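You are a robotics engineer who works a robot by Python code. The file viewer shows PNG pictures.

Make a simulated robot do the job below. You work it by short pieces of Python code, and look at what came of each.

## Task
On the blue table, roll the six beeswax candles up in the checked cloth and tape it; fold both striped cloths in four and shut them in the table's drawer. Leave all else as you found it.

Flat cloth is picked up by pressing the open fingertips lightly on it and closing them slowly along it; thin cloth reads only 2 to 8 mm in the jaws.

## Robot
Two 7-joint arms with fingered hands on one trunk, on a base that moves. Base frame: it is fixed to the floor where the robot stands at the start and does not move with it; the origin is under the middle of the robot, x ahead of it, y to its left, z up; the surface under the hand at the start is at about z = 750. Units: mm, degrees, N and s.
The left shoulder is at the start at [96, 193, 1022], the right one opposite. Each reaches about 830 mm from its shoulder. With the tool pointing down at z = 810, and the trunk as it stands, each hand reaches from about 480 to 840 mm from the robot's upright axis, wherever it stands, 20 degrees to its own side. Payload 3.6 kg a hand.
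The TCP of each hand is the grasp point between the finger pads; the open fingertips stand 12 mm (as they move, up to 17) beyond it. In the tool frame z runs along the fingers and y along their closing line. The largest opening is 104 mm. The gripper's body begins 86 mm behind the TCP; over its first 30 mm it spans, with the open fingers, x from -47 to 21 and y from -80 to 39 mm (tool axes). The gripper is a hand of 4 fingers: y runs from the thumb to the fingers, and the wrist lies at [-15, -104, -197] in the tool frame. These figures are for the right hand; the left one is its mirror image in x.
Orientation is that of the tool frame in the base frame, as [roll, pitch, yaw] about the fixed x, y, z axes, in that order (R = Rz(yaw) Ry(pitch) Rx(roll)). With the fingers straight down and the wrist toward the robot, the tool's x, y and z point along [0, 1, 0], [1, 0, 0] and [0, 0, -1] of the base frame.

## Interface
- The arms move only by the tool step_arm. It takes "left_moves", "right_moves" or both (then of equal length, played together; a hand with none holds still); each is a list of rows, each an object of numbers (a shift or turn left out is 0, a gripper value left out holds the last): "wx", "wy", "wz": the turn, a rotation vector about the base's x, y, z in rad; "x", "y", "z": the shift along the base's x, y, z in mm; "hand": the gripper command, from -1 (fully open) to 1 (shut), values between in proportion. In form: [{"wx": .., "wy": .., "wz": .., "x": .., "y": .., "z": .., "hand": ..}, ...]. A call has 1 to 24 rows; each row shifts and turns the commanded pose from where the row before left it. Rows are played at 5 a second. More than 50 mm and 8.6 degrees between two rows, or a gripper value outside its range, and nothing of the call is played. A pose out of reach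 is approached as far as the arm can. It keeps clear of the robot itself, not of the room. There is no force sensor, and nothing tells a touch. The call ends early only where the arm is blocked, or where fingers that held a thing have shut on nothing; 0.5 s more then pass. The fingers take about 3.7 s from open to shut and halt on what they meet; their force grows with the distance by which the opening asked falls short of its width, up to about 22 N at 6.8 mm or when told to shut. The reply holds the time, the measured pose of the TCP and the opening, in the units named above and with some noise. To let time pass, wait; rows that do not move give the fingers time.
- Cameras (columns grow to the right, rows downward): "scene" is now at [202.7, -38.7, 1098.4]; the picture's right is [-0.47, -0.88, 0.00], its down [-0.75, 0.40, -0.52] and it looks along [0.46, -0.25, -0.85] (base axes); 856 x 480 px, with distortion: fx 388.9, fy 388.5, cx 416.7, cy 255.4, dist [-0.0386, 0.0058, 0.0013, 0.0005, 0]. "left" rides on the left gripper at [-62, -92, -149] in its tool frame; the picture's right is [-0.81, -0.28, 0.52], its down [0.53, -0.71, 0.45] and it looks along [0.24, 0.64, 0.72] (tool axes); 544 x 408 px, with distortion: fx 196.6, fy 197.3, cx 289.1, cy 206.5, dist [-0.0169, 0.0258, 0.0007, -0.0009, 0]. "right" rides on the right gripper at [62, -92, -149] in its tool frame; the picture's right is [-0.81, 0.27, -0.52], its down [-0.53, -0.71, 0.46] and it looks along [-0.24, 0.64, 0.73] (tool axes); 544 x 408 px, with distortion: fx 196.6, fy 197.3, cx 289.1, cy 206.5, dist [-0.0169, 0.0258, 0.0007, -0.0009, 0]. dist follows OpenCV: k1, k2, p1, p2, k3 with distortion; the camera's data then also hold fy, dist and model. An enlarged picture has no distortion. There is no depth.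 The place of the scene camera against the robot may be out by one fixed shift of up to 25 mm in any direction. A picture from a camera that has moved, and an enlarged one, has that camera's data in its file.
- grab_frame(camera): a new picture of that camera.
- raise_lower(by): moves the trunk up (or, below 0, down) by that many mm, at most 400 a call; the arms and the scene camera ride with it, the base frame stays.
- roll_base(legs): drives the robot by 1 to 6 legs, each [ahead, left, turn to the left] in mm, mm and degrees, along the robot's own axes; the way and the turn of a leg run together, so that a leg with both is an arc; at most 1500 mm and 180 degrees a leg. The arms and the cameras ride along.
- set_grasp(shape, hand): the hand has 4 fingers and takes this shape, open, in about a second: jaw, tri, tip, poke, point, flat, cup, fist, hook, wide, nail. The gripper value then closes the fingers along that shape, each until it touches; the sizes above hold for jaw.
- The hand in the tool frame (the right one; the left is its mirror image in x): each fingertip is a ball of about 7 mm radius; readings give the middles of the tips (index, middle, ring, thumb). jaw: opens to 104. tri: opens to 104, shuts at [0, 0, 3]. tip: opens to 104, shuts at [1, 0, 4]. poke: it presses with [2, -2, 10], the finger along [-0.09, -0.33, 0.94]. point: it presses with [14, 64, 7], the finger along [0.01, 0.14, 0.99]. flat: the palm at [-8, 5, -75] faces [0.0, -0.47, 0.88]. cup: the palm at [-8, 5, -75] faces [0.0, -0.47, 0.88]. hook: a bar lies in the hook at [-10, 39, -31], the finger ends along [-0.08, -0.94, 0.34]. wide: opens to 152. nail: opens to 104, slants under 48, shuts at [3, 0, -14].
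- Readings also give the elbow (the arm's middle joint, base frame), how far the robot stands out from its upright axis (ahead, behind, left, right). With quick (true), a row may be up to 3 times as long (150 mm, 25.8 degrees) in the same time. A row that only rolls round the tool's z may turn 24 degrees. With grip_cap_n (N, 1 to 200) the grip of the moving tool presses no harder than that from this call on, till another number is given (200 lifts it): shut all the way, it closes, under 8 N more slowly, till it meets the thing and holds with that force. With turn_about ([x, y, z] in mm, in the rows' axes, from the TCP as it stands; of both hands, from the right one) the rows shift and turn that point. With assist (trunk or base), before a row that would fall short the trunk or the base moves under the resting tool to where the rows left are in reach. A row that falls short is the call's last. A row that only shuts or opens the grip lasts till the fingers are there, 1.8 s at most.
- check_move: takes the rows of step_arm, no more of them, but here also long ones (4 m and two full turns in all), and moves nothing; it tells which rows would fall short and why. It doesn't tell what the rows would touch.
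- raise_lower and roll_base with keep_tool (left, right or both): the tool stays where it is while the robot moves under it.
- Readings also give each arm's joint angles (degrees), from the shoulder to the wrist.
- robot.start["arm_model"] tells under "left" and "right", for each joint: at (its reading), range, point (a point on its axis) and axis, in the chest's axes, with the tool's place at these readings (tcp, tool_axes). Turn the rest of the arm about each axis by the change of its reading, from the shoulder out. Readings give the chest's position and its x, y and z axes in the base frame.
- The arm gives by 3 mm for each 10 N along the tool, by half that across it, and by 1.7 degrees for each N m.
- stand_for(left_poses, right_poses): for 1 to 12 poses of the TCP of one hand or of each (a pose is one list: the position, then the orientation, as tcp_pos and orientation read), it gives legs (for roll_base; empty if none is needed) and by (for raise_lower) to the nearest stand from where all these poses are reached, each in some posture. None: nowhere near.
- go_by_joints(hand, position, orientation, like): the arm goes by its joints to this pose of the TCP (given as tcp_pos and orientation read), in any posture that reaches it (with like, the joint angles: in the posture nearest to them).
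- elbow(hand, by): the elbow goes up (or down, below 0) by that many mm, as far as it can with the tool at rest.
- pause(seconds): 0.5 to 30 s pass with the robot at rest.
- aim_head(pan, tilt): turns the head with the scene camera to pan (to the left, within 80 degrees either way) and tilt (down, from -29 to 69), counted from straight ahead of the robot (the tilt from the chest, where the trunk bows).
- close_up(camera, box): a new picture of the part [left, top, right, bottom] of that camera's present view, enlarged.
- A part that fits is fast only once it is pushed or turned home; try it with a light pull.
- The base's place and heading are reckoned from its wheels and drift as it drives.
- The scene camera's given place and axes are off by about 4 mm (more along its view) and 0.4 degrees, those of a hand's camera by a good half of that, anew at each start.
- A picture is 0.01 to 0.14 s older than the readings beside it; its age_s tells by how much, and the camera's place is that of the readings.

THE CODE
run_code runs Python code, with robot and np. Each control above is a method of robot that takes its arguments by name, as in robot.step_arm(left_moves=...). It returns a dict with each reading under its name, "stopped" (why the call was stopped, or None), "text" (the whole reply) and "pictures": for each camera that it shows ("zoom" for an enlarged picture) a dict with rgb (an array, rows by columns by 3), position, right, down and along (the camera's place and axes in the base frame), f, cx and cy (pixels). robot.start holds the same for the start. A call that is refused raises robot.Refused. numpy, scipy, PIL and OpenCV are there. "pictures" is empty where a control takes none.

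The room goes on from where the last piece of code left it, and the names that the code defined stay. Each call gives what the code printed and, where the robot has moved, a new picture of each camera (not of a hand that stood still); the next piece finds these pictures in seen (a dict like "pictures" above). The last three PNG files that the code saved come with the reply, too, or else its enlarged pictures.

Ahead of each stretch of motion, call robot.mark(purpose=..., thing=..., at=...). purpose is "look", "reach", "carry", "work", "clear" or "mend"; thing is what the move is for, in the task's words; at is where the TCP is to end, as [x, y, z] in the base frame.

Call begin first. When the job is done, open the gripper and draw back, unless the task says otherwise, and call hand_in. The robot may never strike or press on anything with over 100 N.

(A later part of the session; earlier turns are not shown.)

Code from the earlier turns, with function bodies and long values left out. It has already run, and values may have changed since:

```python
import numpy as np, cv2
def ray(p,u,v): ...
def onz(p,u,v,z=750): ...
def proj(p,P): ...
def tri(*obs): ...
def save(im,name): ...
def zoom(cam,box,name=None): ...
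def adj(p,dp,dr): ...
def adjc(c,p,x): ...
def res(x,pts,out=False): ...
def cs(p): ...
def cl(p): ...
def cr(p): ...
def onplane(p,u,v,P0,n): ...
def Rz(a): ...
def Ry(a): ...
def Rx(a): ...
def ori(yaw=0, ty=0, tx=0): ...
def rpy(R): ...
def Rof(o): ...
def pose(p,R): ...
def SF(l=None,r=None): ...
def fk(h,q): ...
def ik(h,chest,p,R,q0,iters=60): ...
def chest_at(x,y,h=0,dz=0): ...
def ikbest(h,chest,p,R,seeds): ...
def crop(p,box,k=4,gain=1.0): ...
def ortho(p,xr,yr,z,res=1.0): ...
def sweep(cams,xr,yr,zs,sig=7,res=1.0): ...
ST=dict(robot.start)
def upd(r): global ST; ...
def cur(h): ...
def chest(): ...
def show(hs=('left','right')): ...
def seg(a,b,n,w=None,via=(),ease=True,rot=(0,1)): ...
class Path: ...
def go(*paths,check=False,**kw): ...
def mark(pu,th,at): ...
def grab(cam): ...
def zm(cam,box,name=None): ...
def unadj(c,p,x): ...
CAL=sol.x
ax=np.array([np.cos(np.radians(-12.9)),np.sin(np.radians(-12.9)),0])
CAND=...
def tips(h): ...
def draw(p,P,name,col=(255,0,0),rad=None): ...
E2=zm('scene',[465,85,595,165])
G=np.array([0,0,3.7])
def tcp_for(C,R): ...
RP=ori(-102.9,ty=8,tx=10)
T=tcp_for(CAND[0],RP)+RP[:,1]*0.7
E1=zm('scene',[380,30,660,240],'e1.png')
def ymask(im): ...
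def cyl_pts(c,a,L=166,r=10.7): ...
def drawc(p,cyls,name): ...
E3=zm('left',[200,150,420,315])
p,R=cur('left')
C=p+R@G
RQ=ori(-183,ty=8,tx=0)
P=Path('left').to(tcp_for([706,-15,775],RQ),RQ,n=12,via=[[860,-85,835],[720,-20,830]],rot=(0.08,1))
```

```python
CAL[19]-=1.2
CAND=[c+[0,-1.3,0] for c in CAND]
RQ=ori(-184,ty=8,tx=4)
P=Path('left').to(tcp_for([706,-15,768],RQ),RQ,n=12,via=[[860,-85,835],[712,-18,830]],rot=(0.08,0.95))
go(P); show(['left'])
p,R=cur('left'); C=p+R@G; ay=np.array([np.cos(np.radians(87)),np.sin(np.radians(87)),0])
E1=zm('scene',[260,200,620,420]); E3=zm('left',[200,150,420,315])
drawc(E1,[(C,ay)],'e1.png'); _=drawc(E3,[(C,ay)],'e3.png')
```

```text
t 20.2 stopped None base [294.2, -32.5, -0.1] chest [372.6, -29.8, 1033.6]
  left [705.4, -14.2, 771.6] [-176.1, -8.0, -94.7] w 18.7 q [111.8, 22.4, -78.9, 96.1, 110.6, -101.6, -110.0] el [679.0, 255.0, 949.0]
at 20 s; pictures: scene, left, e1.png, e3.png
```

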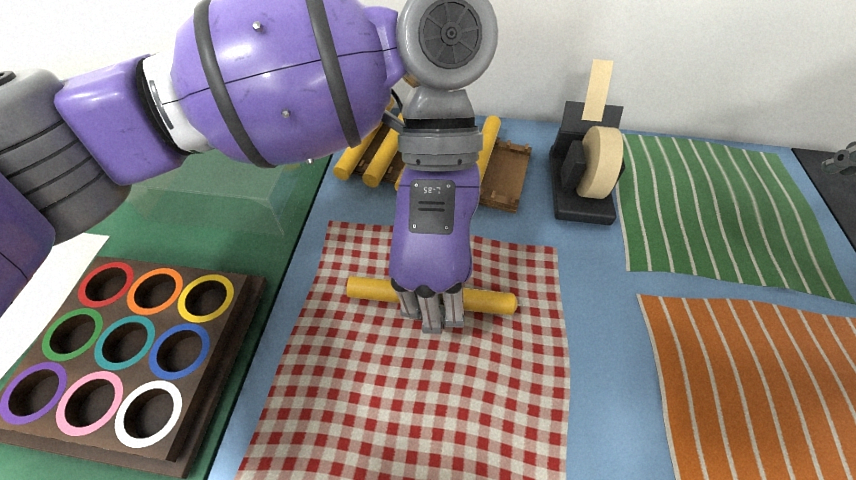

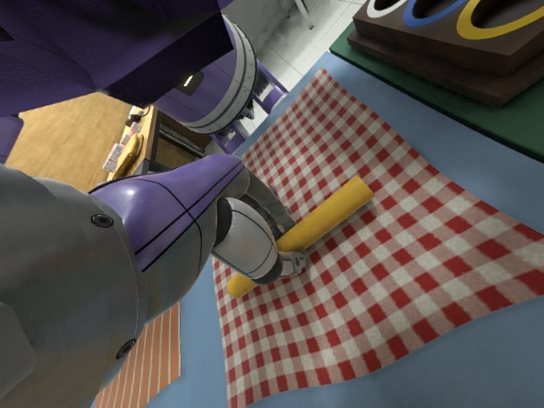

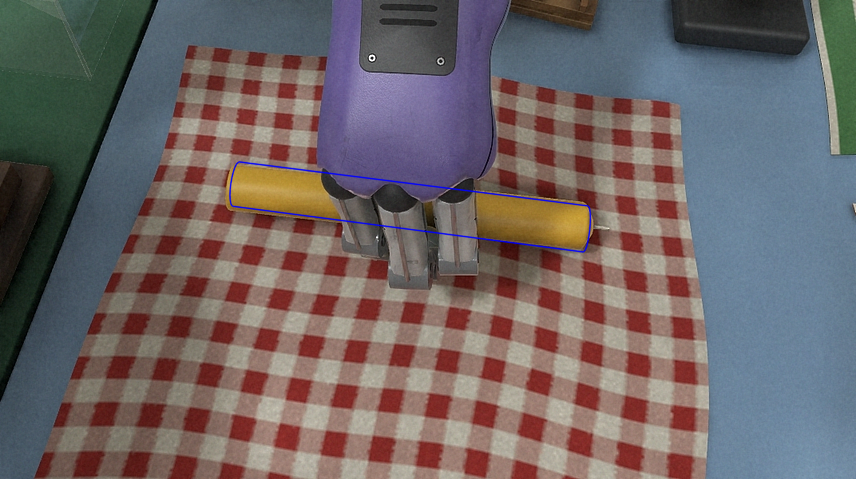

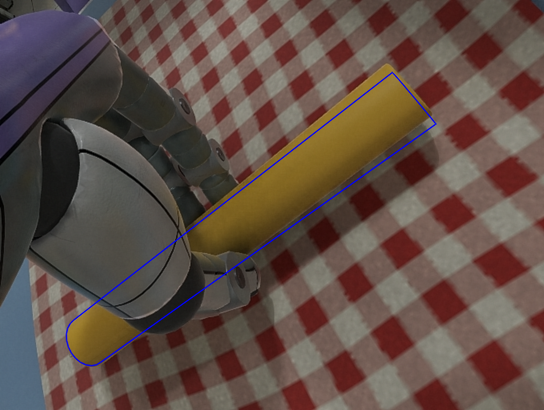

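```python
P=Path('left').by([0,0,-6.3],n=2); P.hold(1); P.hold(1,w=27)
go(P); show(['left'])
mark('reach','beeswax candle 2',CAND[1])
RP=ori(-102.9,ty=8,tx=14)
T=tcp_for(CAND[1],RP)+RP[:,1]*0.7
P=Path('left').by([0,0,14],n=2,ease=False).to(T+[0,0,25],RP,n=12,via=[[708,-15,830],[880,-55,840]],rot=(0.05,0.95))
go(P); show(['left'])
E1=zm('scene',[300,60,620,360],'e1.png')
```

```text
t 22.0 stopped None base [294.2, -32.5, -0.1] chest [372.5, -29.7, 1033.6]
  left [705.6, -14.2, 765.9] [-176.0, -8.0, -94.7] w 26.5 q [111.2, 22.3, -79.1, 95.9, 109.9, -101.3, -110.3] el [678.0, 255.0, 946.0]
t 25.4 stopped None base [294.2, -32.5, -0.1] chest [372.6, -29.7, 1033.4]
  left [911.1, -65.7, 799.8] [-165.6, -7.7, -14.8] w 26.9 q [121.0, 9.4, -79.4, 59.2, 95.0, -76.6, -58.6] el [700.0, 186.0, 995.0]
at 25 s; pictures: scene, left, e1.png
```

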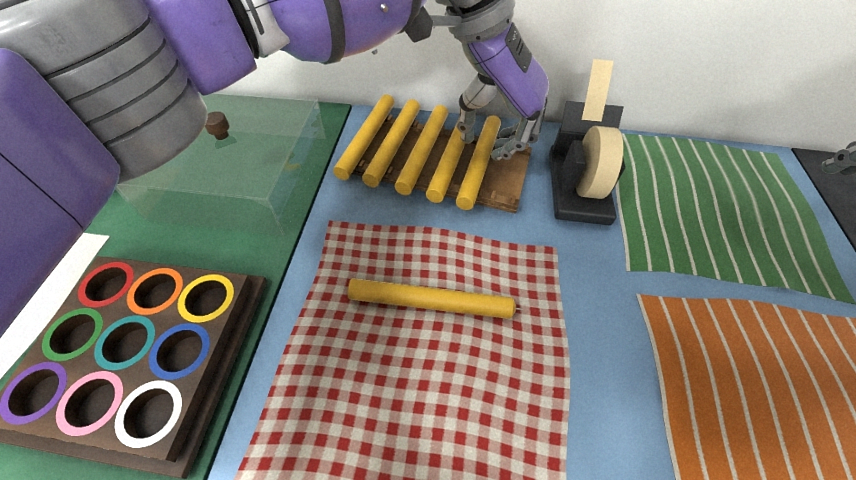

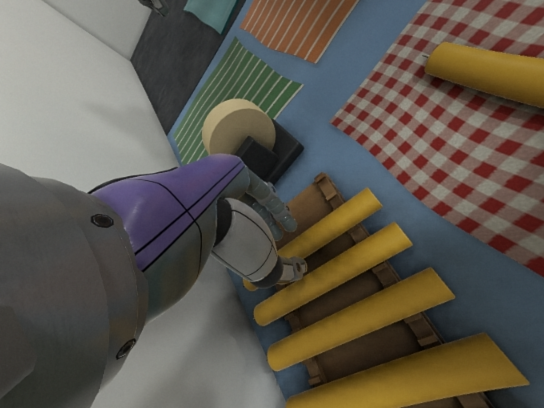

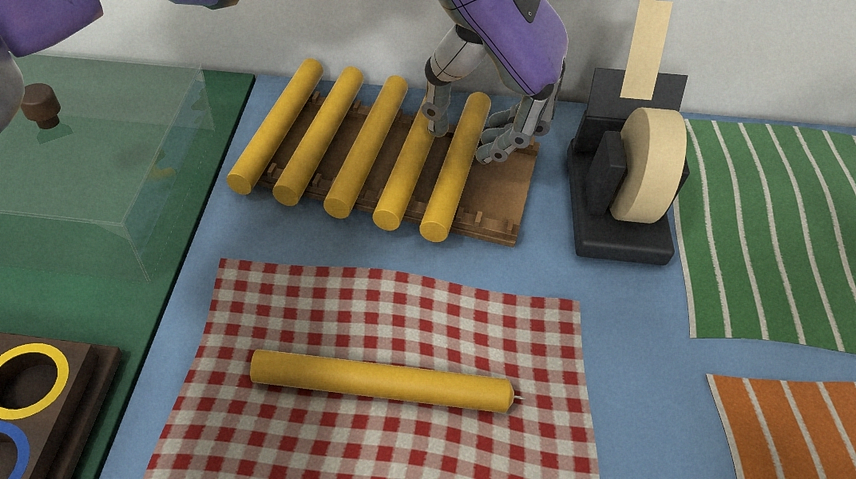

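```python
def candles_on_cloth(z=761.5,xr=(600,780),yr=(-130,110),name=None,p=None):
    p=p or zm('scene',[260,200,620,480])
    im=ortho(p,xr,yr,z,0.5); m=cv2.morphologyEx(ymask(im).astype(np.uint8),cv2.MORPH_OPEN,np.ones((5,5),np.uint8))
    n,lab,st,ce=cv2.connectedComponentsWithStats(m); out=[]
    for i in range(1,n):
        if st[i,4]<3000: continue
        r,c=np.nonzero(lab==i); X=np.c_[xr[1]-r*0.5,yr[1]-c*0.5]; mu=X.mean(0)
        w,v=np.linalg.eigh(np.cov((X-mu).T)); a=v[:,1]*np.sign(v[1,1]); b=np.array([a[1],-a[0]])
        s=(X-mu)@a;t=(X-mu)@b
        print('blob',mu,'yaw %.1f len %.0f wid %.1f'%(np.degrees(np.arctan2(a[1],a[0])),np.ptp(s),np.percentile(t,99.5)-np.percentile(t,.5))); out.append((mu,a))
    if name: save(im,name)
    return out
candles_on_cloth()
P=Path('left').to(T,RP,n=3); P.hold(1,w=17); go(P); show(['left'])
mark('carry','beeswax candle 2',[668,-13,765])
P=Path('left').by([0,0,22],n=2); go(P); show(['left']); print(ST['left_fingertips'])
E1=zm('scene',[300,60,620,240],'e1.png')
```

```text
blob [705.6 -13.8] yaw 87.5 len 172 wid 23.4
t 27.4 stopped None base [294.2, -32.5, -0.1] chest [372.6, -29.8, 1033.4]
  left [911.0, -66.0, 773.9] [-166.1, -7.9, -14.8] w 17.9 q [118.3, 9.6, -79.6, 59.2, 93.6, -74.4, -59.7] el [698.0, 186.0, 980.0]
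t 28.3 stopped None base [294.2, -32.5, -0.1] chest [372.6, -29.7, 1033.4]
  left [910.9, -65.0, 795.7] [-166.1, -7.9, -14.7] w 18.3 q [120.0, 9.8, -78.5, 59.7, 94.1, -76.5, -58.7] el [699.0, 188.0, 990.0]
[[-6.2, 15.9, 3.9], [10.6, 17.4, 2.3], [27.3, 14.5, 1.2], [0.0, -17.2, 3.0]]
at 28 s; pictures: scene, left, e1.png
```

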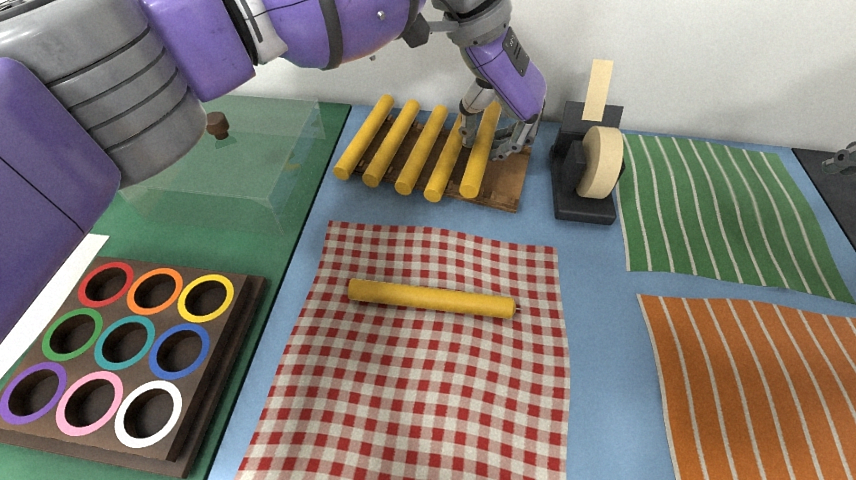

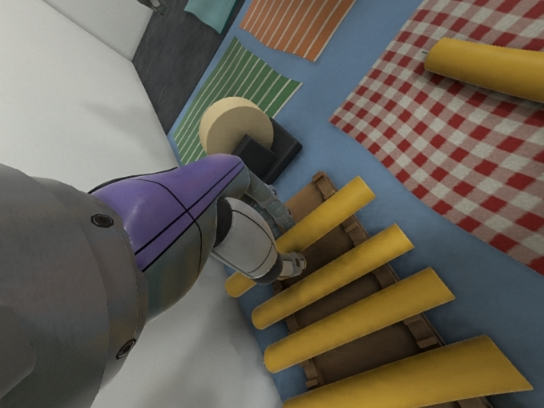

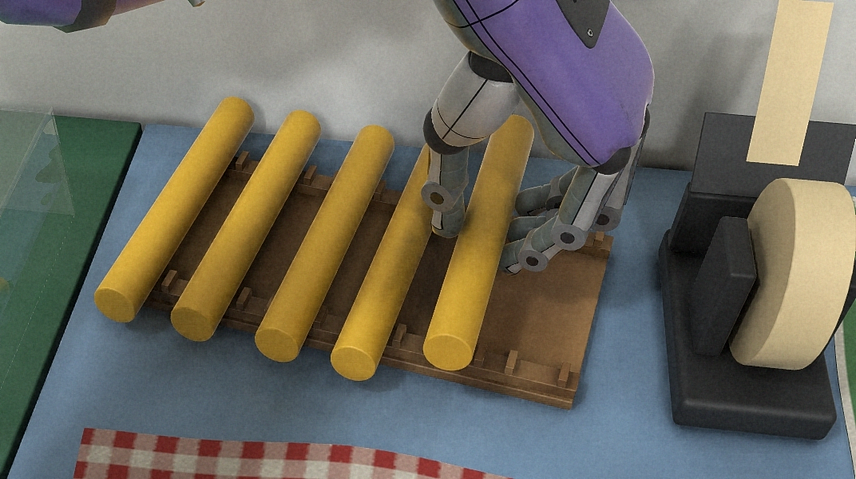

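```python
def place(C,tx,z_hover=8,n=12):
    RQ=ori(-184,ty=8,tx=tx); C=np.array(C,float); p,_=cur('left')
    P=Path('left').to(tcp_for(C+[0,0,z_hover],RQ),RQ,n=n,via=[[p[0]-30,p[1]+5,840],[C[0]+4,C[1],max(835,C[2]+60)]],rot=(0.08,0.92))
    P.to(tcp_for(C,RQ),RQ,n=2); P.hold(1)
    return go(P)
def next_pick(i,tx=14,up=14,w=27):
    global T,RP
    mark('reach','beeswax candle %d'%(i+1),CAND[i])
    RP=ori(-102.9,ty=8,tx=tx); T=tcp_for(CAND[i],RP)+RP[:,1]*0.4; p,_=cur('left')
    P=Path('left').by([0,0,up],n=2,ease=False).to(T+[0,0,25],RP,n=12,w=w,via=[[p[0]+2,p[1],max(835,p[2]+60)],[T[0]-30,T[1],842]],rot=(0.05,0.95))
    return go(P)
place([667.3,-12,762.2],9)
P=Path('left').by([-1.5,0,0],n=1,w=25).hold(1); go(P); show(['left'])
next_pick(2); show(['left'])
candles_on_cloth()
E1=zm('scene',[300,60,620,380]); _=drawc(E1,[(c,ax) for c in CAND[2:]],'e1.png')
```

```text
t 32.6 stopped None base [294.2, -32.5, -0.1] chest [372.4, -29.8, 1034.2]
  left [665.8, -12.2, 766.8] [-170.8, -7.9, -95.6] w 21.4 q [111.2, 26.2, -80.4, 110.4, 106.7, -95.7, -101.9] el [672.0, 275.0, 948.0]
t 35.9 stopped None base [294.2, -32.5, -0.1] chest [372.5, -29.8, 1033.9]
  left [919.5, -28.5, 799.0] [-165.7, -7.7, -14.5] w 25.0 q [120.5, 13.9, -78.6, 60.4, 95.7, -77.6, -61.7] el [696.9, 210.0, 994.0]
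blob [705.8 -14.1] yaw 87.4 len 172 wid 23.3
blob [664.9 -12. ] yaw 85.6 len 172 wid 22.6
at 36 s; pictures: scene, left, e1.png
```

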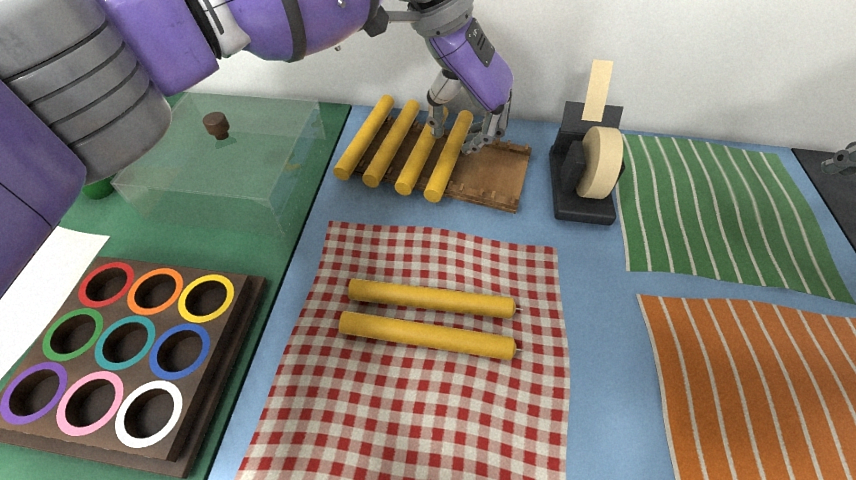

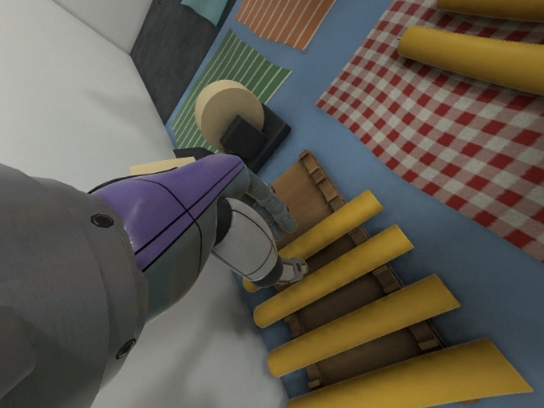

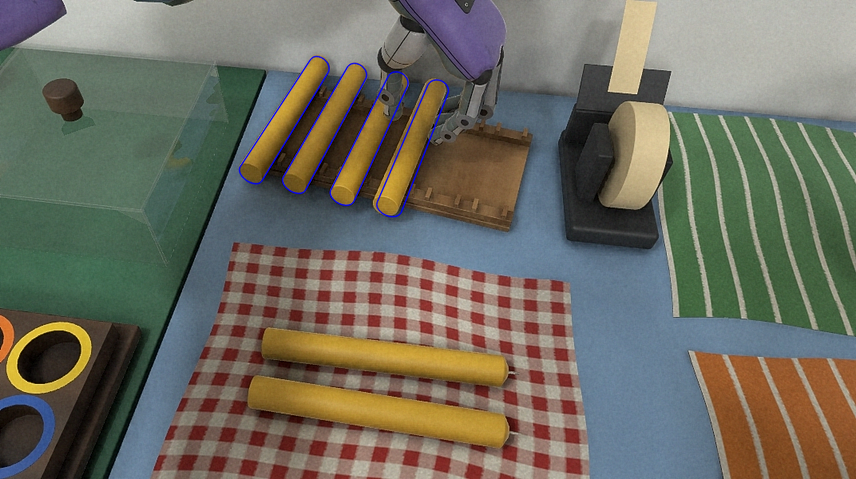

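```python
CAND[2]=CAND[2]+[0.5,2.4,0]
T=tcp_for(CAND[2],RP)+RP[:,1]*1.5
P=Path('left').to(T+[0,0,14],RP,n=2,w=28.5).to(T,RP,n=2); go(P); show(['left'])
P=Path('left').to(T-RP[:,1]*1.2,RP,n=1,w=17).hold(1); go(P); show(['left'])
mark('carry','beeswax candle 3',[643,-11,765])
P=Path('left').by([0,0,22],n=2); go(P); show(['left']); print(ST['left_fingertips'])
E1=zm('scene',[300,60,620,240]); p,R=cur('left'); _=drawc(E1,[(p+R@G,ax)]+[(c,ax) for c in CAND[3:]],'e1.png')
```

```text
t 37.1 stopped None base [294.2, -32.5, -0.1] chest [372.5, -29.8, 1033.9]
  left [919.6, -27.9, 775.1] [-166.1, -7.9, -15.0] w 25.7 q [117.9, 14.1, -78.7, 60.1, 94.7, -75.7, -63.4] el [695.0, 211.0, 980.0]
t 38.0 stopped None base [294.3, -32.5, -0.1] chest [372.6, -29.7, 1033.9]
  left [920.7, -26.6, 774.0] [-165.6, -7.8, -15.2] w 19.9 q [118.0, 13.8, -78.9, 59.6, 94.5, -76.0, -63.7] el [696.0, 209.0, 980.0]
t 38.9 stopped None base [294.2, -32.5, -0.1] chest [372.5, -29.7, 1033.9]
  left [920.4, -26.6, 796.3] [-165.7, -7.8, -15.2] w 20.7 q [119.8, 13.9, -77.7, 60.1, 95.0, -78.1, -62.7] el [697.0, 210.0, 990.0]
[[-6.3, 15.2, 2.8], [10.6, 17.7, 2.8], [28.0, 16.1, 0.6], [0.1, -16.6, 2.3]]
at 39 s; pictures: scene, left, e1.png
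```

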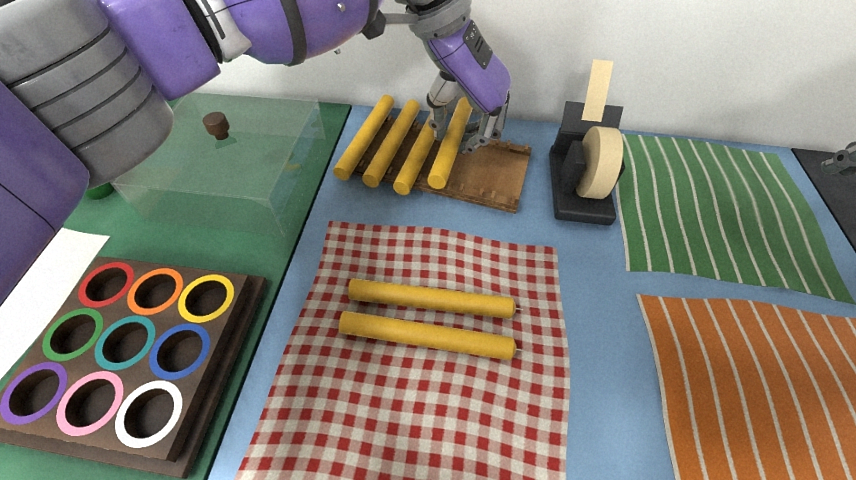

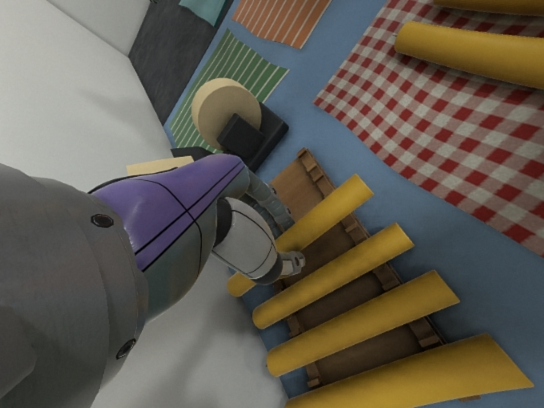

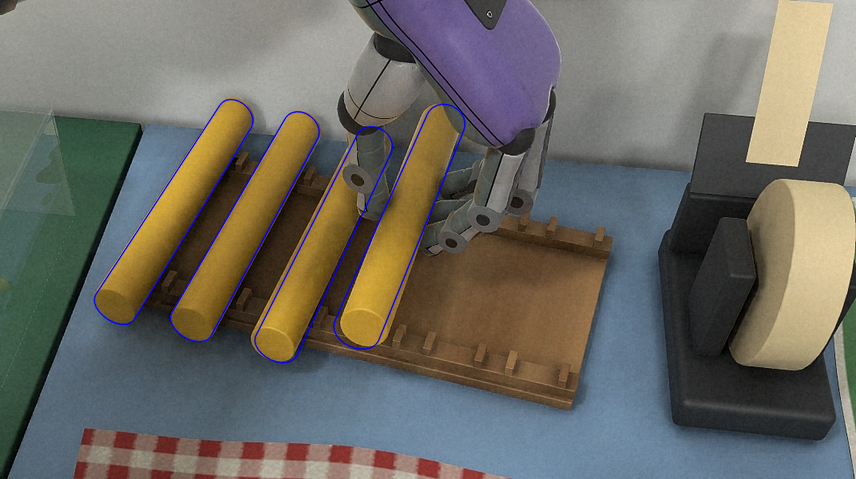

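```python
CAND[3]=CAND[3]+[0.4,1.8,0]
def place(C,tx,z_hover=8,n=12,yaw=-184.5,hold=1):
    RQ=ori(yaw,ty=8,tx=tx); C=np.array(C,float); p,_=cur('left')
    P=Path('left').to(tcp_for(C+[0,0,z_hover],RQ),RQ,n=n,via=[[p[0]-30,p[1]+5,840],[C[0]+4,C[1],max(835,C[2]+60)]],rot=(0.08,0.92))
    P.to(tcp_for(C,RQ),RQ,n=2); P.hold(hold)
    return P
P=place([625,-10,764],8,hold=0,n=13)
P.by([18,-0.8,0],n=5).by([0,0,-1.6],n=1)
go(P); show(['left'])
E1=zm('scene',[280,220,600,440],'e1.png'); candles_on_cloth()
```

```text
t 43.6 stopped None base [294.2, -32.5, -0.1] chest [372.6, -29.7, 1033.6]
  left [642.4, -10.2, 766.2] [-172.1, -7.6, -95.2] w 18.7 q [110.5, 27.0, -80.7, 114.6, 107.6, -94.6, -98.4] el [669.0, 279.0, 945.0]
blob [703.9 -74.9] yaw 87.8 len 51 wid 21.4
blob [673.8 -73.6] yaw 83.6 len 52 wid 21.7
blob [638.4 -72.5] yaw 88.3 len 49 wid 22.4
at 44 s; pictures: scene, left, e1.png
```

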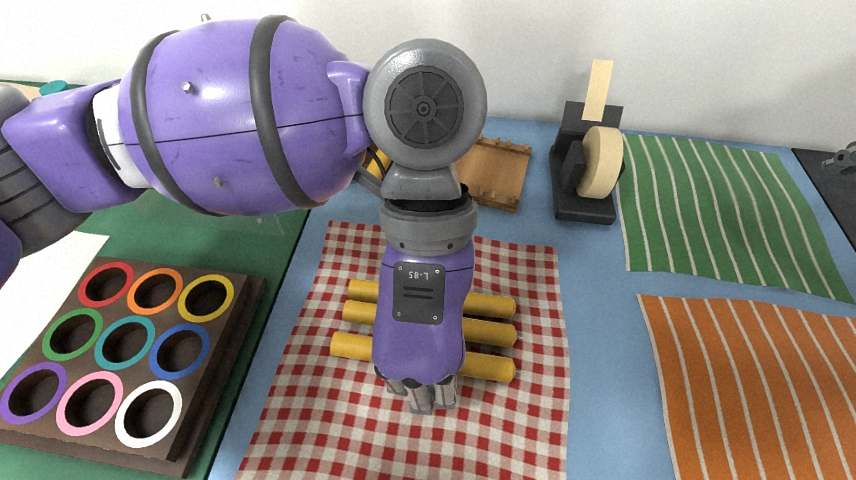

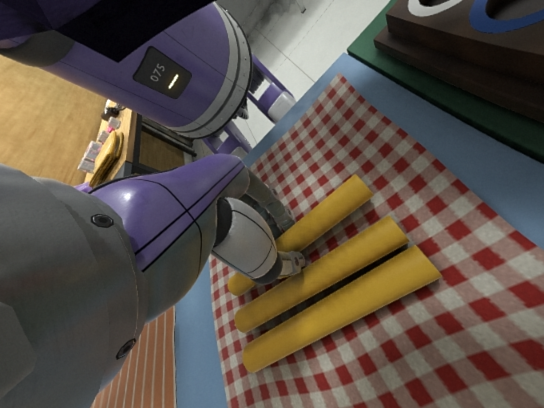

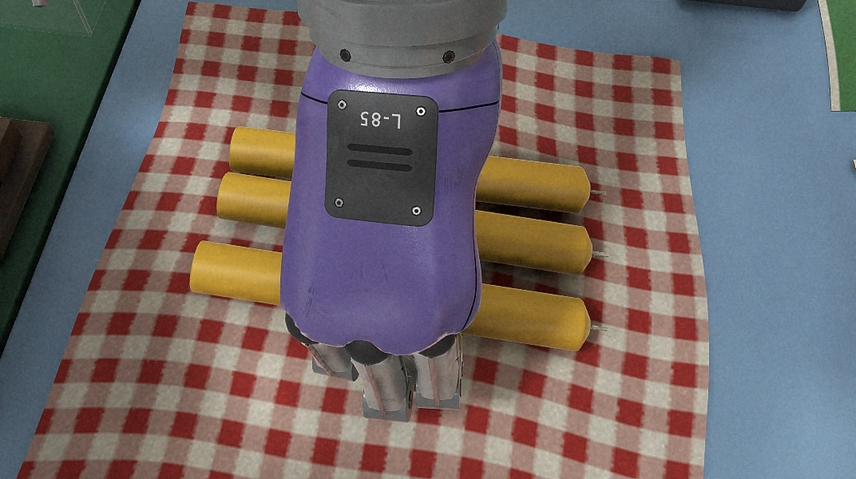

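```python
P=Path('left').hold(1,w=27); go(P); show(['left'])
mark('work','three beeswax candles',[674.5,-12,765])
RG=ori(-183.5,ty=3,tx=0)
P=Path('left').by([0,0,20],n=2).to([674.5,-10,790],RG,n=10,w=99).hold(2)
P.sim(4)
go(P); show(['left']); print(ST['left_fingertips'],tips('left'))
E1=zm('scene',[280,220,600,440],'e1.png'); candles_on_cloth()
```

```text
t 44.9 stopped None base [294.2, -32.5, -0.1] chest [372.5, -29.7, 1033.6]
  left [642.3, -10.2, 766.4] [-172.1, -7.6, -95.2] w 26.9 q [110.5, 27.0, -80.7, 114.6, 107.6, -94.7, -98.3] el [669.0, 279.0, 945.0]
left 0 [642.3 -10.2 776.4] [111.5  26.9 -79.9 114.9 108.9 -95.2 -97.6] err 0 el [670.7 278.6 949.6] wr [719.4  -4.4 986.2]
left 4 [650.3 -10.2 787.3] [112.8  25.4 -79.3 111.  112.1 -97.8 -98. ] err 0 el [675.2 270.9 955.7] wr [735.7  -9.5 994. ]
left 8 [666.5 -10.  789.1] [ 113.5   23.2  -79.7  104.   114.5 -101.2 -100.4] err 0 el [679.9 259.2 958. ] wr [762.5 -16.2 991. ]
left 12 [674.5 -10.  790. ] [ 113.8   21.5  -80.1   99.5  116.  -103.4 -101.4] err 0 el [682.8 250.6 959. ] wr [778.4 -21.1 987.7]
left 13 [674.5 -10.  790. ] [ 113.8   21.5  -80.1   99.5  116.  -103.4 -101.4] err 0 el [682.8 250.6 959. ] wr [778.4 -21.1 987.7]
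t 47.7 stopped None base [294.2, -32.5, -0.1] chest [372.4, -29.7, 1034.2]
  left [674.5, -10.4, 789.3] [179.9, -3.2, -93.5] w 95.9 q [115.1, 21.8, -81.9, 99.4, 116.9, -102.0, -102.4] el [683.0, 252.0, 965.0]
[[-5.9, 56.7, 3.9], [11.5, 56.3, 4.2], [28.1, 56.5, -0.3], [-0.6, -57.6, 2.5]] [[618.2  -1.3 785.2]
 [617.6 -18.7 785.8]
 [616.4 -34.9 791.3]
 [732.  -13.5 786.7]]
blob [704.6 -78.8] yaw 91.8 len 46 wid 22.2
blob [696.8  49. ] yaw 82.7 len 50 wid 21.5
blob [675.8 -75. ] yaw 86.1 len 46 wid 22.5
blob [645.6  45.4] yaw 82.0 len 65 wid 22.9
blob [633.9 -71.5] yaw 85.8 len 49 wid 22.2
at 48 s; pictures: scene, left, e1.png
```

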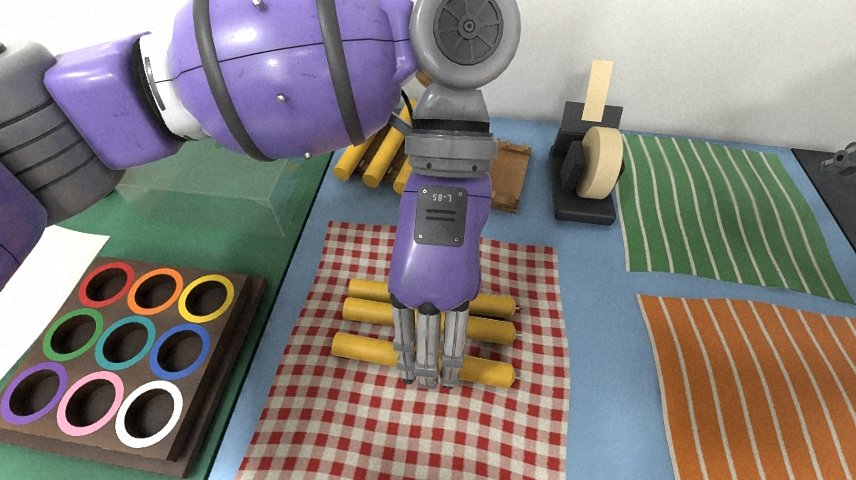

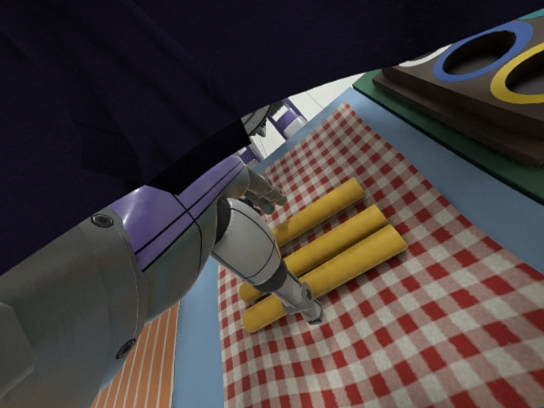

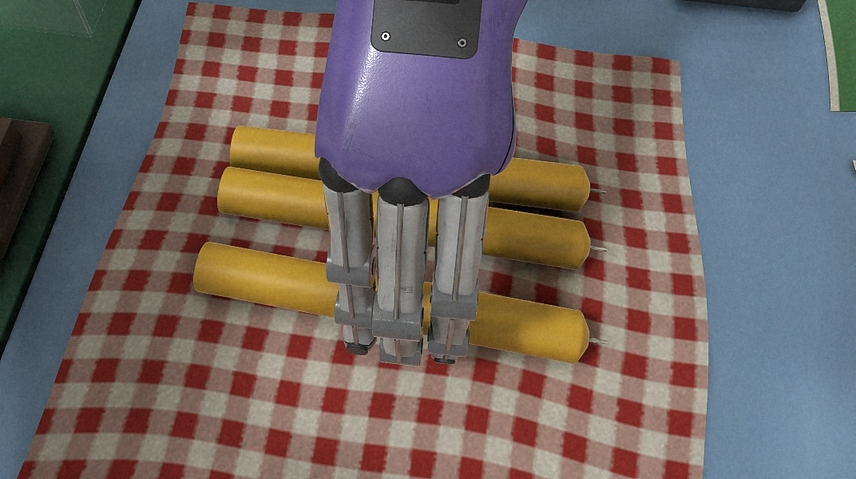

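```python
P=Path('left').to([674,-10,765.3],RG,n=3)
for w in (94,89,84,79,74,69,63): P.hold(1,w=w)
go(P); show(['left']); print(ST['left_fingertips'])
E1=zm('scene',[280,220,600,440],'e1.png'); candles_on_cloth()
```

```text
t 51.5 stopped None base [294.2, -32.5, -0.1] chest [372.4, -29.7, 1034.2]
  left [674.1, -10.2, 766.3] [-179.8, -2.8, -93.5] w 64.7 q [112.8, 21.6, -83.2, 99.0, 113.9, -101.0, -103.5] el [681.0, 251.0, 953.0]
[[-6.5, 38.3, 4.0], [10.9, 39.4, 3.6], [26.8, 39.4, -0.2], [0.0, -41.7, 3.7]]
blob [689.6  49. ] yaw 82.5 len 52 wid 19.2
blob [657.6 -73.3] yaw 89.7 len 49 wid 45.0
blob [667.3  46.2] yaw 83.8 len 58 wid 19.2
at 52 s; pictures: scene, left, e1.png
```

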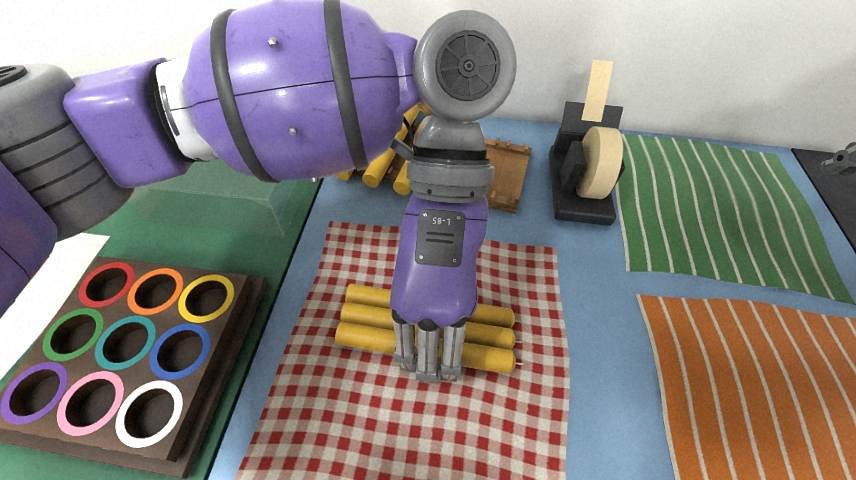

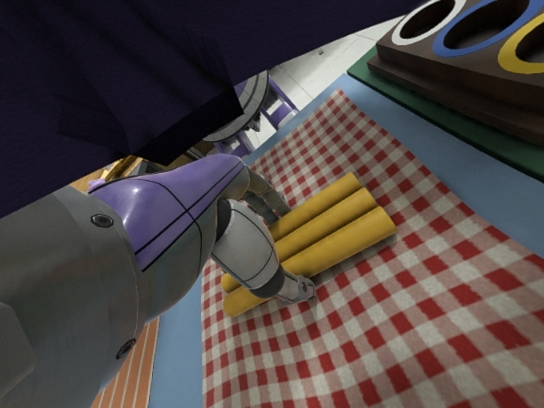

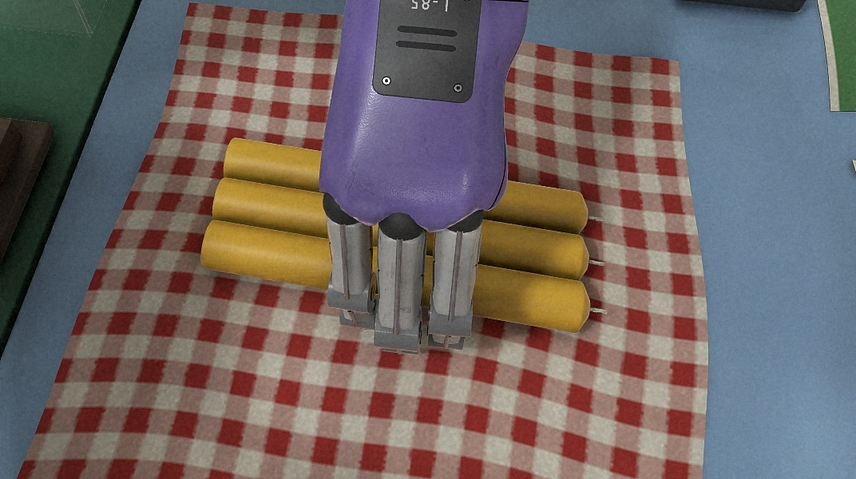

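```python
P=Path('left').hold(1,w=72); go(P)
def next_pick(i,tx=14,up=18,w=29,off=1.2):
    global T,RP
    mark('reach','beeswax candle %d'%(i+1),CAND[i])
    RP=ori(-102.9,ty=8,tx=tx); T=tcp_for(CAND[i],RP)+RP[:,1]*off; p,_=cur('left')
    P=Path('left').by([0,0,up],n=2,ease=False).to(T+[0,0,25],RP,n=12,w=w,via=[[p[0]+2,p[1],max(835,p[2]+60)],[T[0]-30,T[1],842]],rot=(0.05,0.95))
    return go(P)
next_pick(3,tx=12); show(['left'])
candles_on_cloth(name='o1.png')
E1=zm('scene',[300,60,620,380]); _=drawc(E1,[(c,ax) for c in CAND[3:]],'e1.png')
```

```text
t 55.7 stopped None base [294.3, -32.5, -0.1] chest [372.5, -29.8, 1034.1]
  left [928.8, 12.0, 799.3] [-168.1, -8.1, -14.5] w 29.2 q [121.5, 19.5, -81.1, 60.5, 101.7, -76.1, -67.7] el [691.0, 240.0, 999.0]
blob [673.7 -12.7] yaw 84.6 len 175 wid 66.1
at 56 s; pictures: scene, left, o1.png, e1.png
```

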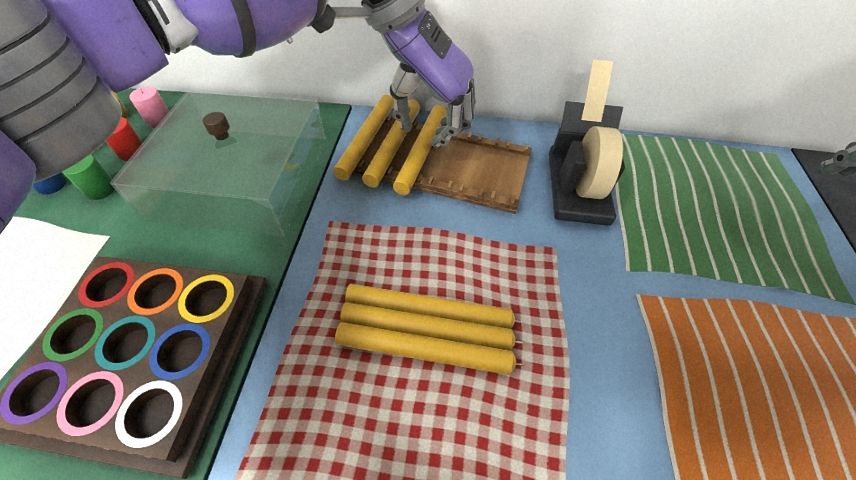

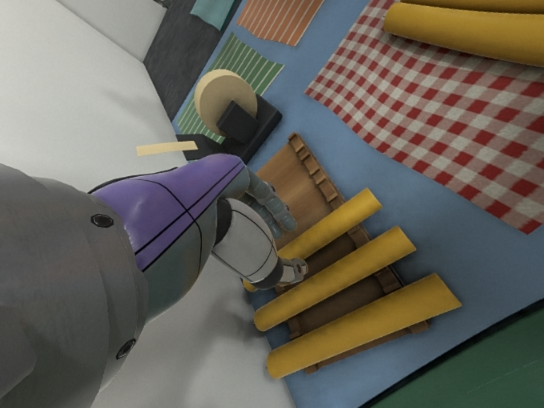

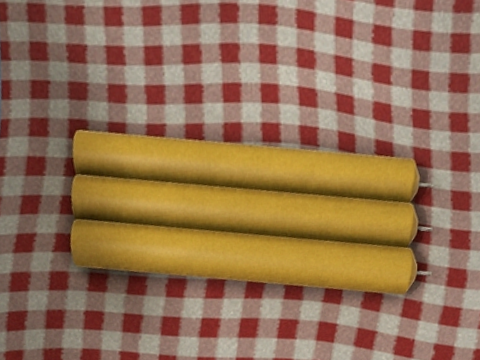

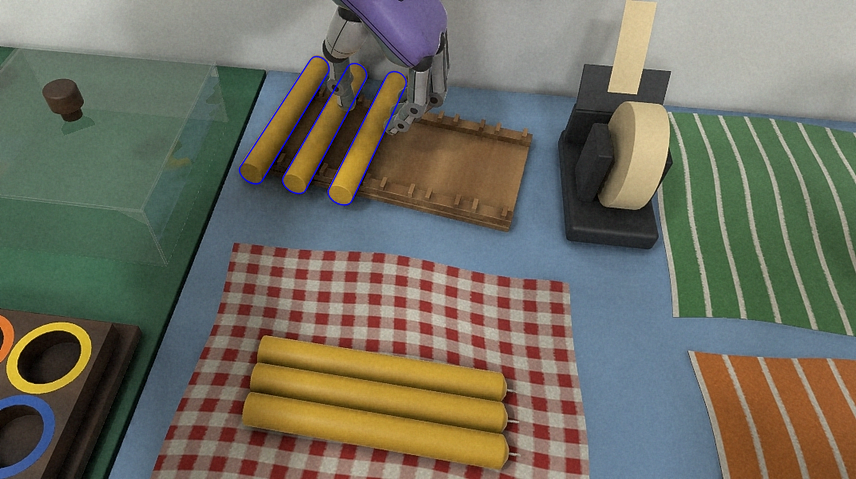

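```python
def pick_now(i):
    P=Path('left').to(T,RP,n=3).to(T-RP[:,1]*0.9,RP,n=1,w=17).hold(1); go(P)
    P=Path('left').by([0,0,22],n=2); go(P); show(['left']); print(ST['left_fingertips'])
pick_now(3)
mark('carry','beeswax candle 4',[684.7,-13.5,785])
RQ=ori(-186,ty=8,tx=2); p,_=cur('left'); C=np.array([684.7,-13.3,781])
P=Path('left').to(tcp_for(C+[0,0,8],RQ),RQ,n=12,via=[[p[0]-30,p[1]+5,840],[C[0]+4,C[1],845]],rot=(0.08,0.92)); go(P); show(['left'])
p,R=cur('left'); ay=np.array([np.cos(np.radians(85.2)),np.sin(np.radians(85.2)),0])
E1=zm('scene',[280,220,600,440]); E3=zm('left',[200,150,420,315])
drawc(E1,[(p+R@G,ay)],'e1.png'); _=drawc(E3,[(p+R@G,ay),([695.7,-14.5,761.8],ay)],'e3.png')
```

```text
t 58.8 stopped None base [294.2, -32.5, -0.1] chest [372.5, -29.8, 1034.1]
  left [929.6, 12.8, 796.6] [-167.7, -7.5, -14.6] w 19.9 q [121.0, 18.7, -80.3, 59.2, 100.9, -77.1, -68.2] el [692.0, 236.0, 996.0]
[[-6.6, 14.9, 3.2], [11.2, 15.0, 3.0], [27.3, 13.3, 0.1], [-1.4, -16.6, 2.4]]
t 61.7 stopped None base [294.2, -32.5, -0.1] chest [372.5, -29.7, 1033.9]
  left [684.1, -12.6, 792.8] [-178.3, -8.2, -96.5] w 19.5 q [114.6, 23.1, -80.0, 99.6, 116.1, -101.5, -108.3] el [681.0, 259.0, 964.0]
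at 62 s; pictures: scene, left, e1.png, e3.png
```

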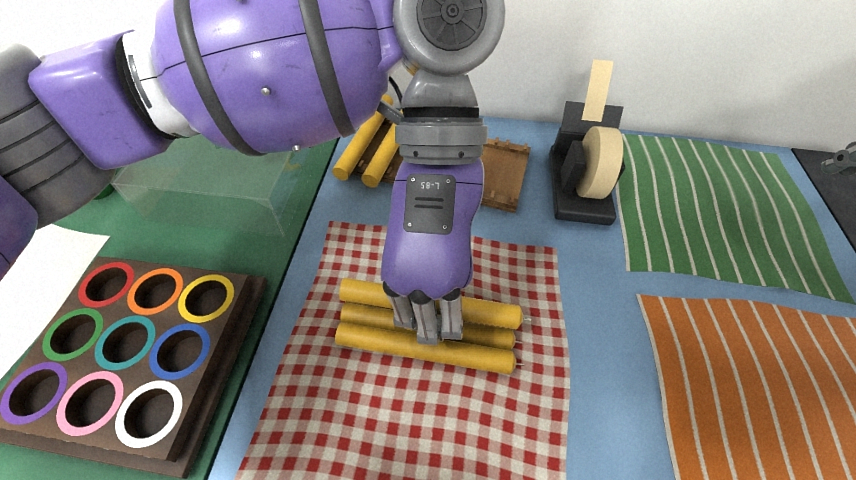

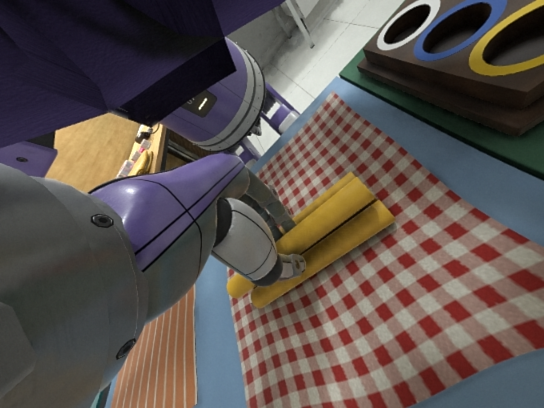

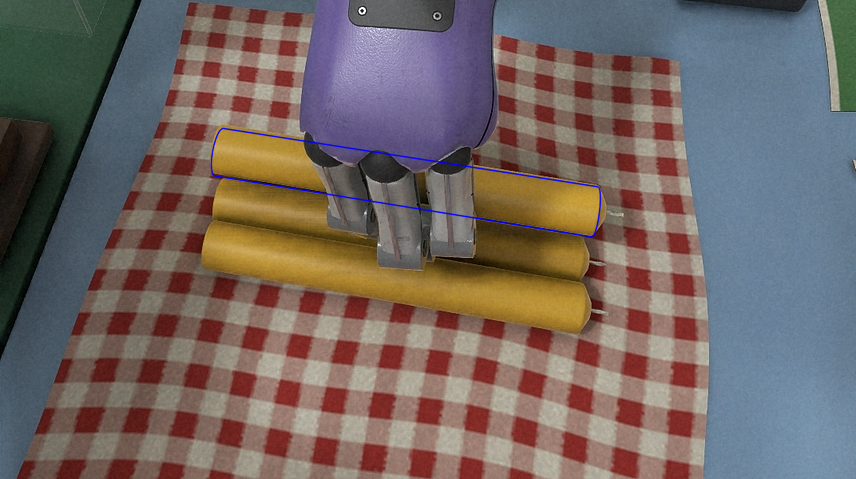

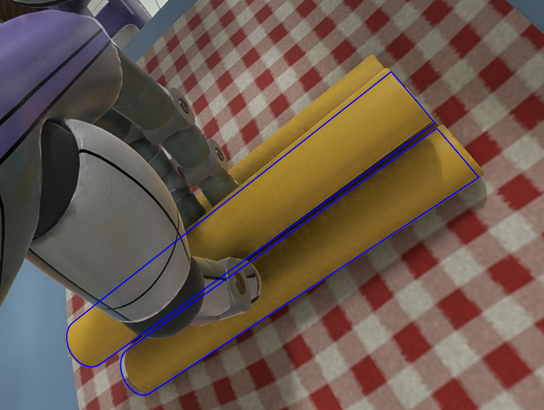

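```python
P=Path('left').by([0.2,0,-8.3],n=3).hold(1).hold(1,w=27); go(P); show(['left'])
next_pick(4,tx=12); show(['left'])
candles_on_cloth(name='o1.png')
E1=zm('scene',[300,60,620,380]); _=drawc(E1,[(c,ax) for c in CAND[4:]],'e1.png')
```

```text
t 63.7 stopped None base [294.2, -32.5, -0.1] chest [372.5, -29.7, 1033.9]
  left [685.1, -12.5, 784.8] [-178.3, -8.2, -96.4] w 25.0 q [113.8, 23.2, -80.4, 99.2, 115.1, -101.2, -108.9] el [680.0, 259.0, 960.0]
t 67.0 stopped None base [294.2, -32.5, -0.1] chest [372.6, -29.8, 1033.8]
  left [939.0, 52.0, 799.5] [-167.5, -7.9, -14.7] w 28.5 q [121.6, 22.3, -80.5, 57.9, 102.6, -78.4, -72.8] el [687.0, 254.0, 1000.0]
blob [673.5 -13.4] yaw 84.9 len 182 wid 67.5
at 67 s; pictures: scene, left, o1.png, e1.png
```

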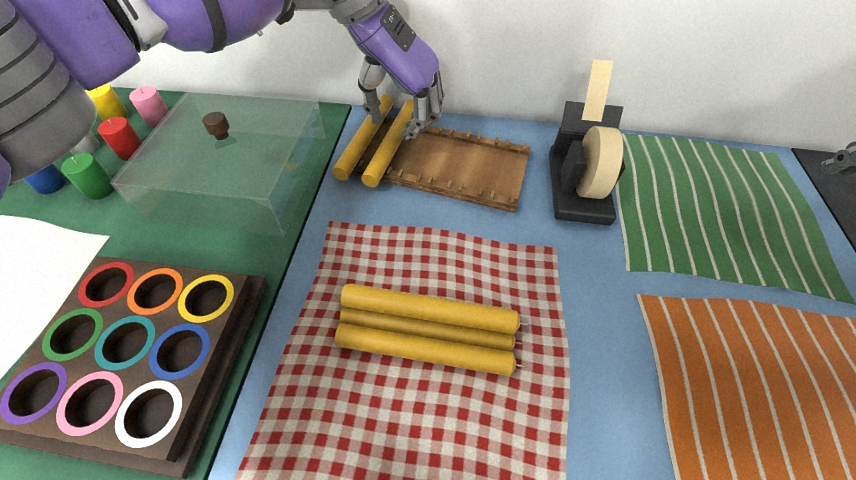

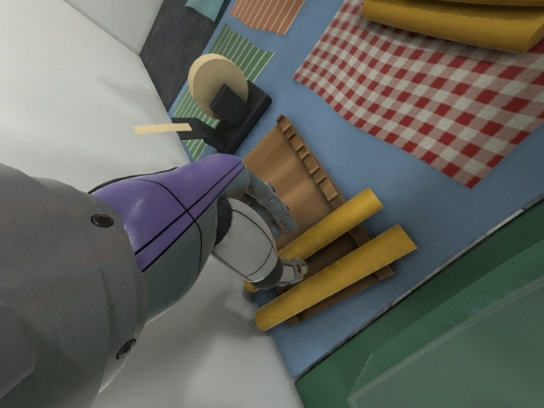

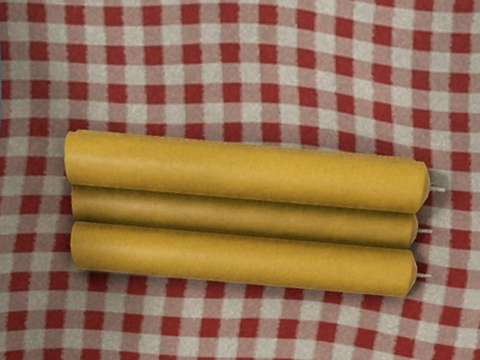

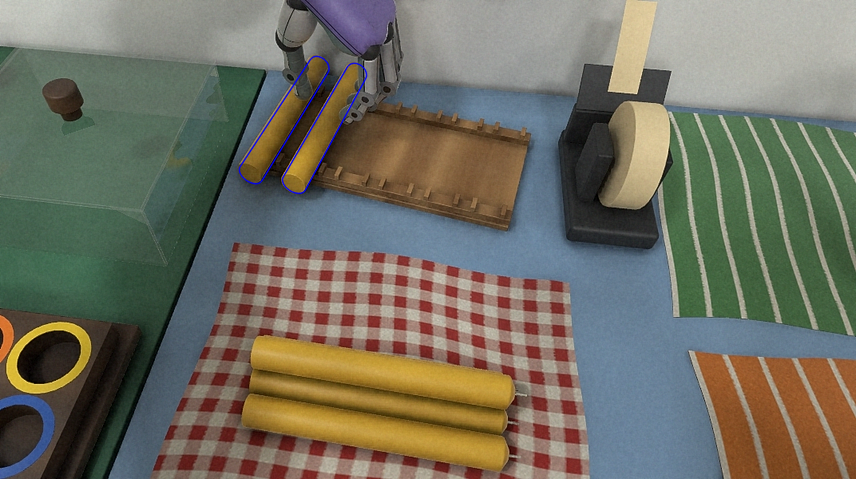

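```python
T=T-RP[:,2]*3.5
P=Path('left').to(T,RP,n=3).to(T-RP[:,1]*0.9,RP,n=1,w=16.5).hold(1); go(P)
P=Path('left').by([0,0,22],n=2); go(P); show(['left']); print(ST['left_fingertips'])
G=np.array([0,0,6.5])
mark('carry','beeswax candle 5',[661,-11,790])
RQ=ori(-186,ty=8,tx=27); p,_=cur('left'); C=np.array([661,-11.3,785])
P=Path('left').to(tcp_for(C+[0,0,8],RQ),RQ,n=13,via=[[p[0]-30,p[1]+5,850],[C[0]+4,C[1],860]],rot=(0.08,0.92)); P.sim(6)
go(P); show(['left'])
p,R=cur('left')
E1=zm('scene',[280,220,600,440]); E3=zm('left',[200,150,420,315])
drawc(E1,[(p+R@G,ay)],'e1.png'); _=drawc(E3,[(p+R@G,ay),([684.2,-13,780.4],ay)],'e3.png'); print(tips('left'),p+R@G)
```

```text
t 70.0 stopped None base [294.2, -32.5, -0.1] chest [372.5, -29.7, 1033.8]
  left [937.9, 52.4, 800.2] [-168.2, -7.7, -14.6] w 18.7 q [121.0, 22.4, -79.1, 57.8, 102.3, -79.1, -73.0] el [687.0, 255.0, 997.0]
[[-6.3, 14.7, 4.2], [11.0, 15.4, 3.6], [28.1, 12.2, -0.3], [-0.4, -16.9, 2.0]]
left 0 [929.3  52.5 809.5] [121.6  24.2 -79.   61.8 102.4 -79.3 -70.5] err 0 el [ 684.2  264.6 1000.4] wr [ 931.4  115.9 1023.8]
left 6 [779.6  20.1 841.2] [123.4  33.4 -78.5 102.8 104.4 -87.6 -82.5] err 0 el [ 664.8  310.5 1011.4] wr [ 793.1   55.9 1061.5]
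left 12 [658.2 -10.1 798.7] [120.6  29.2 -83.7 127.6  97.7 -89.  -91.9] err 0 el [673.6 289.9 994. ] wr [ 662.7    2.  1022.2]
t 73.1 stopped None base [294.2, -32.5, -0.1] chest [372.3, -29.7, 1034.6]
  left [658.7, -10.0, 798.7] [-152.7, -7.1, -99.6] w 18.7 q [121.3, 29.3, -84.7, 127.6, 97.7, -88.2, -92.0] el [674.0, 290.0, 998.0]
[[648.3  -3.5 785.8]
 [644.8 -20.  789.9]
 [643.3 -36.3 797.3]
 [675.6 -13.1 804.3]] [661.5 -11.2 793. ]
at 73 s; pictures: scene, left, e1.png, e3.png
```

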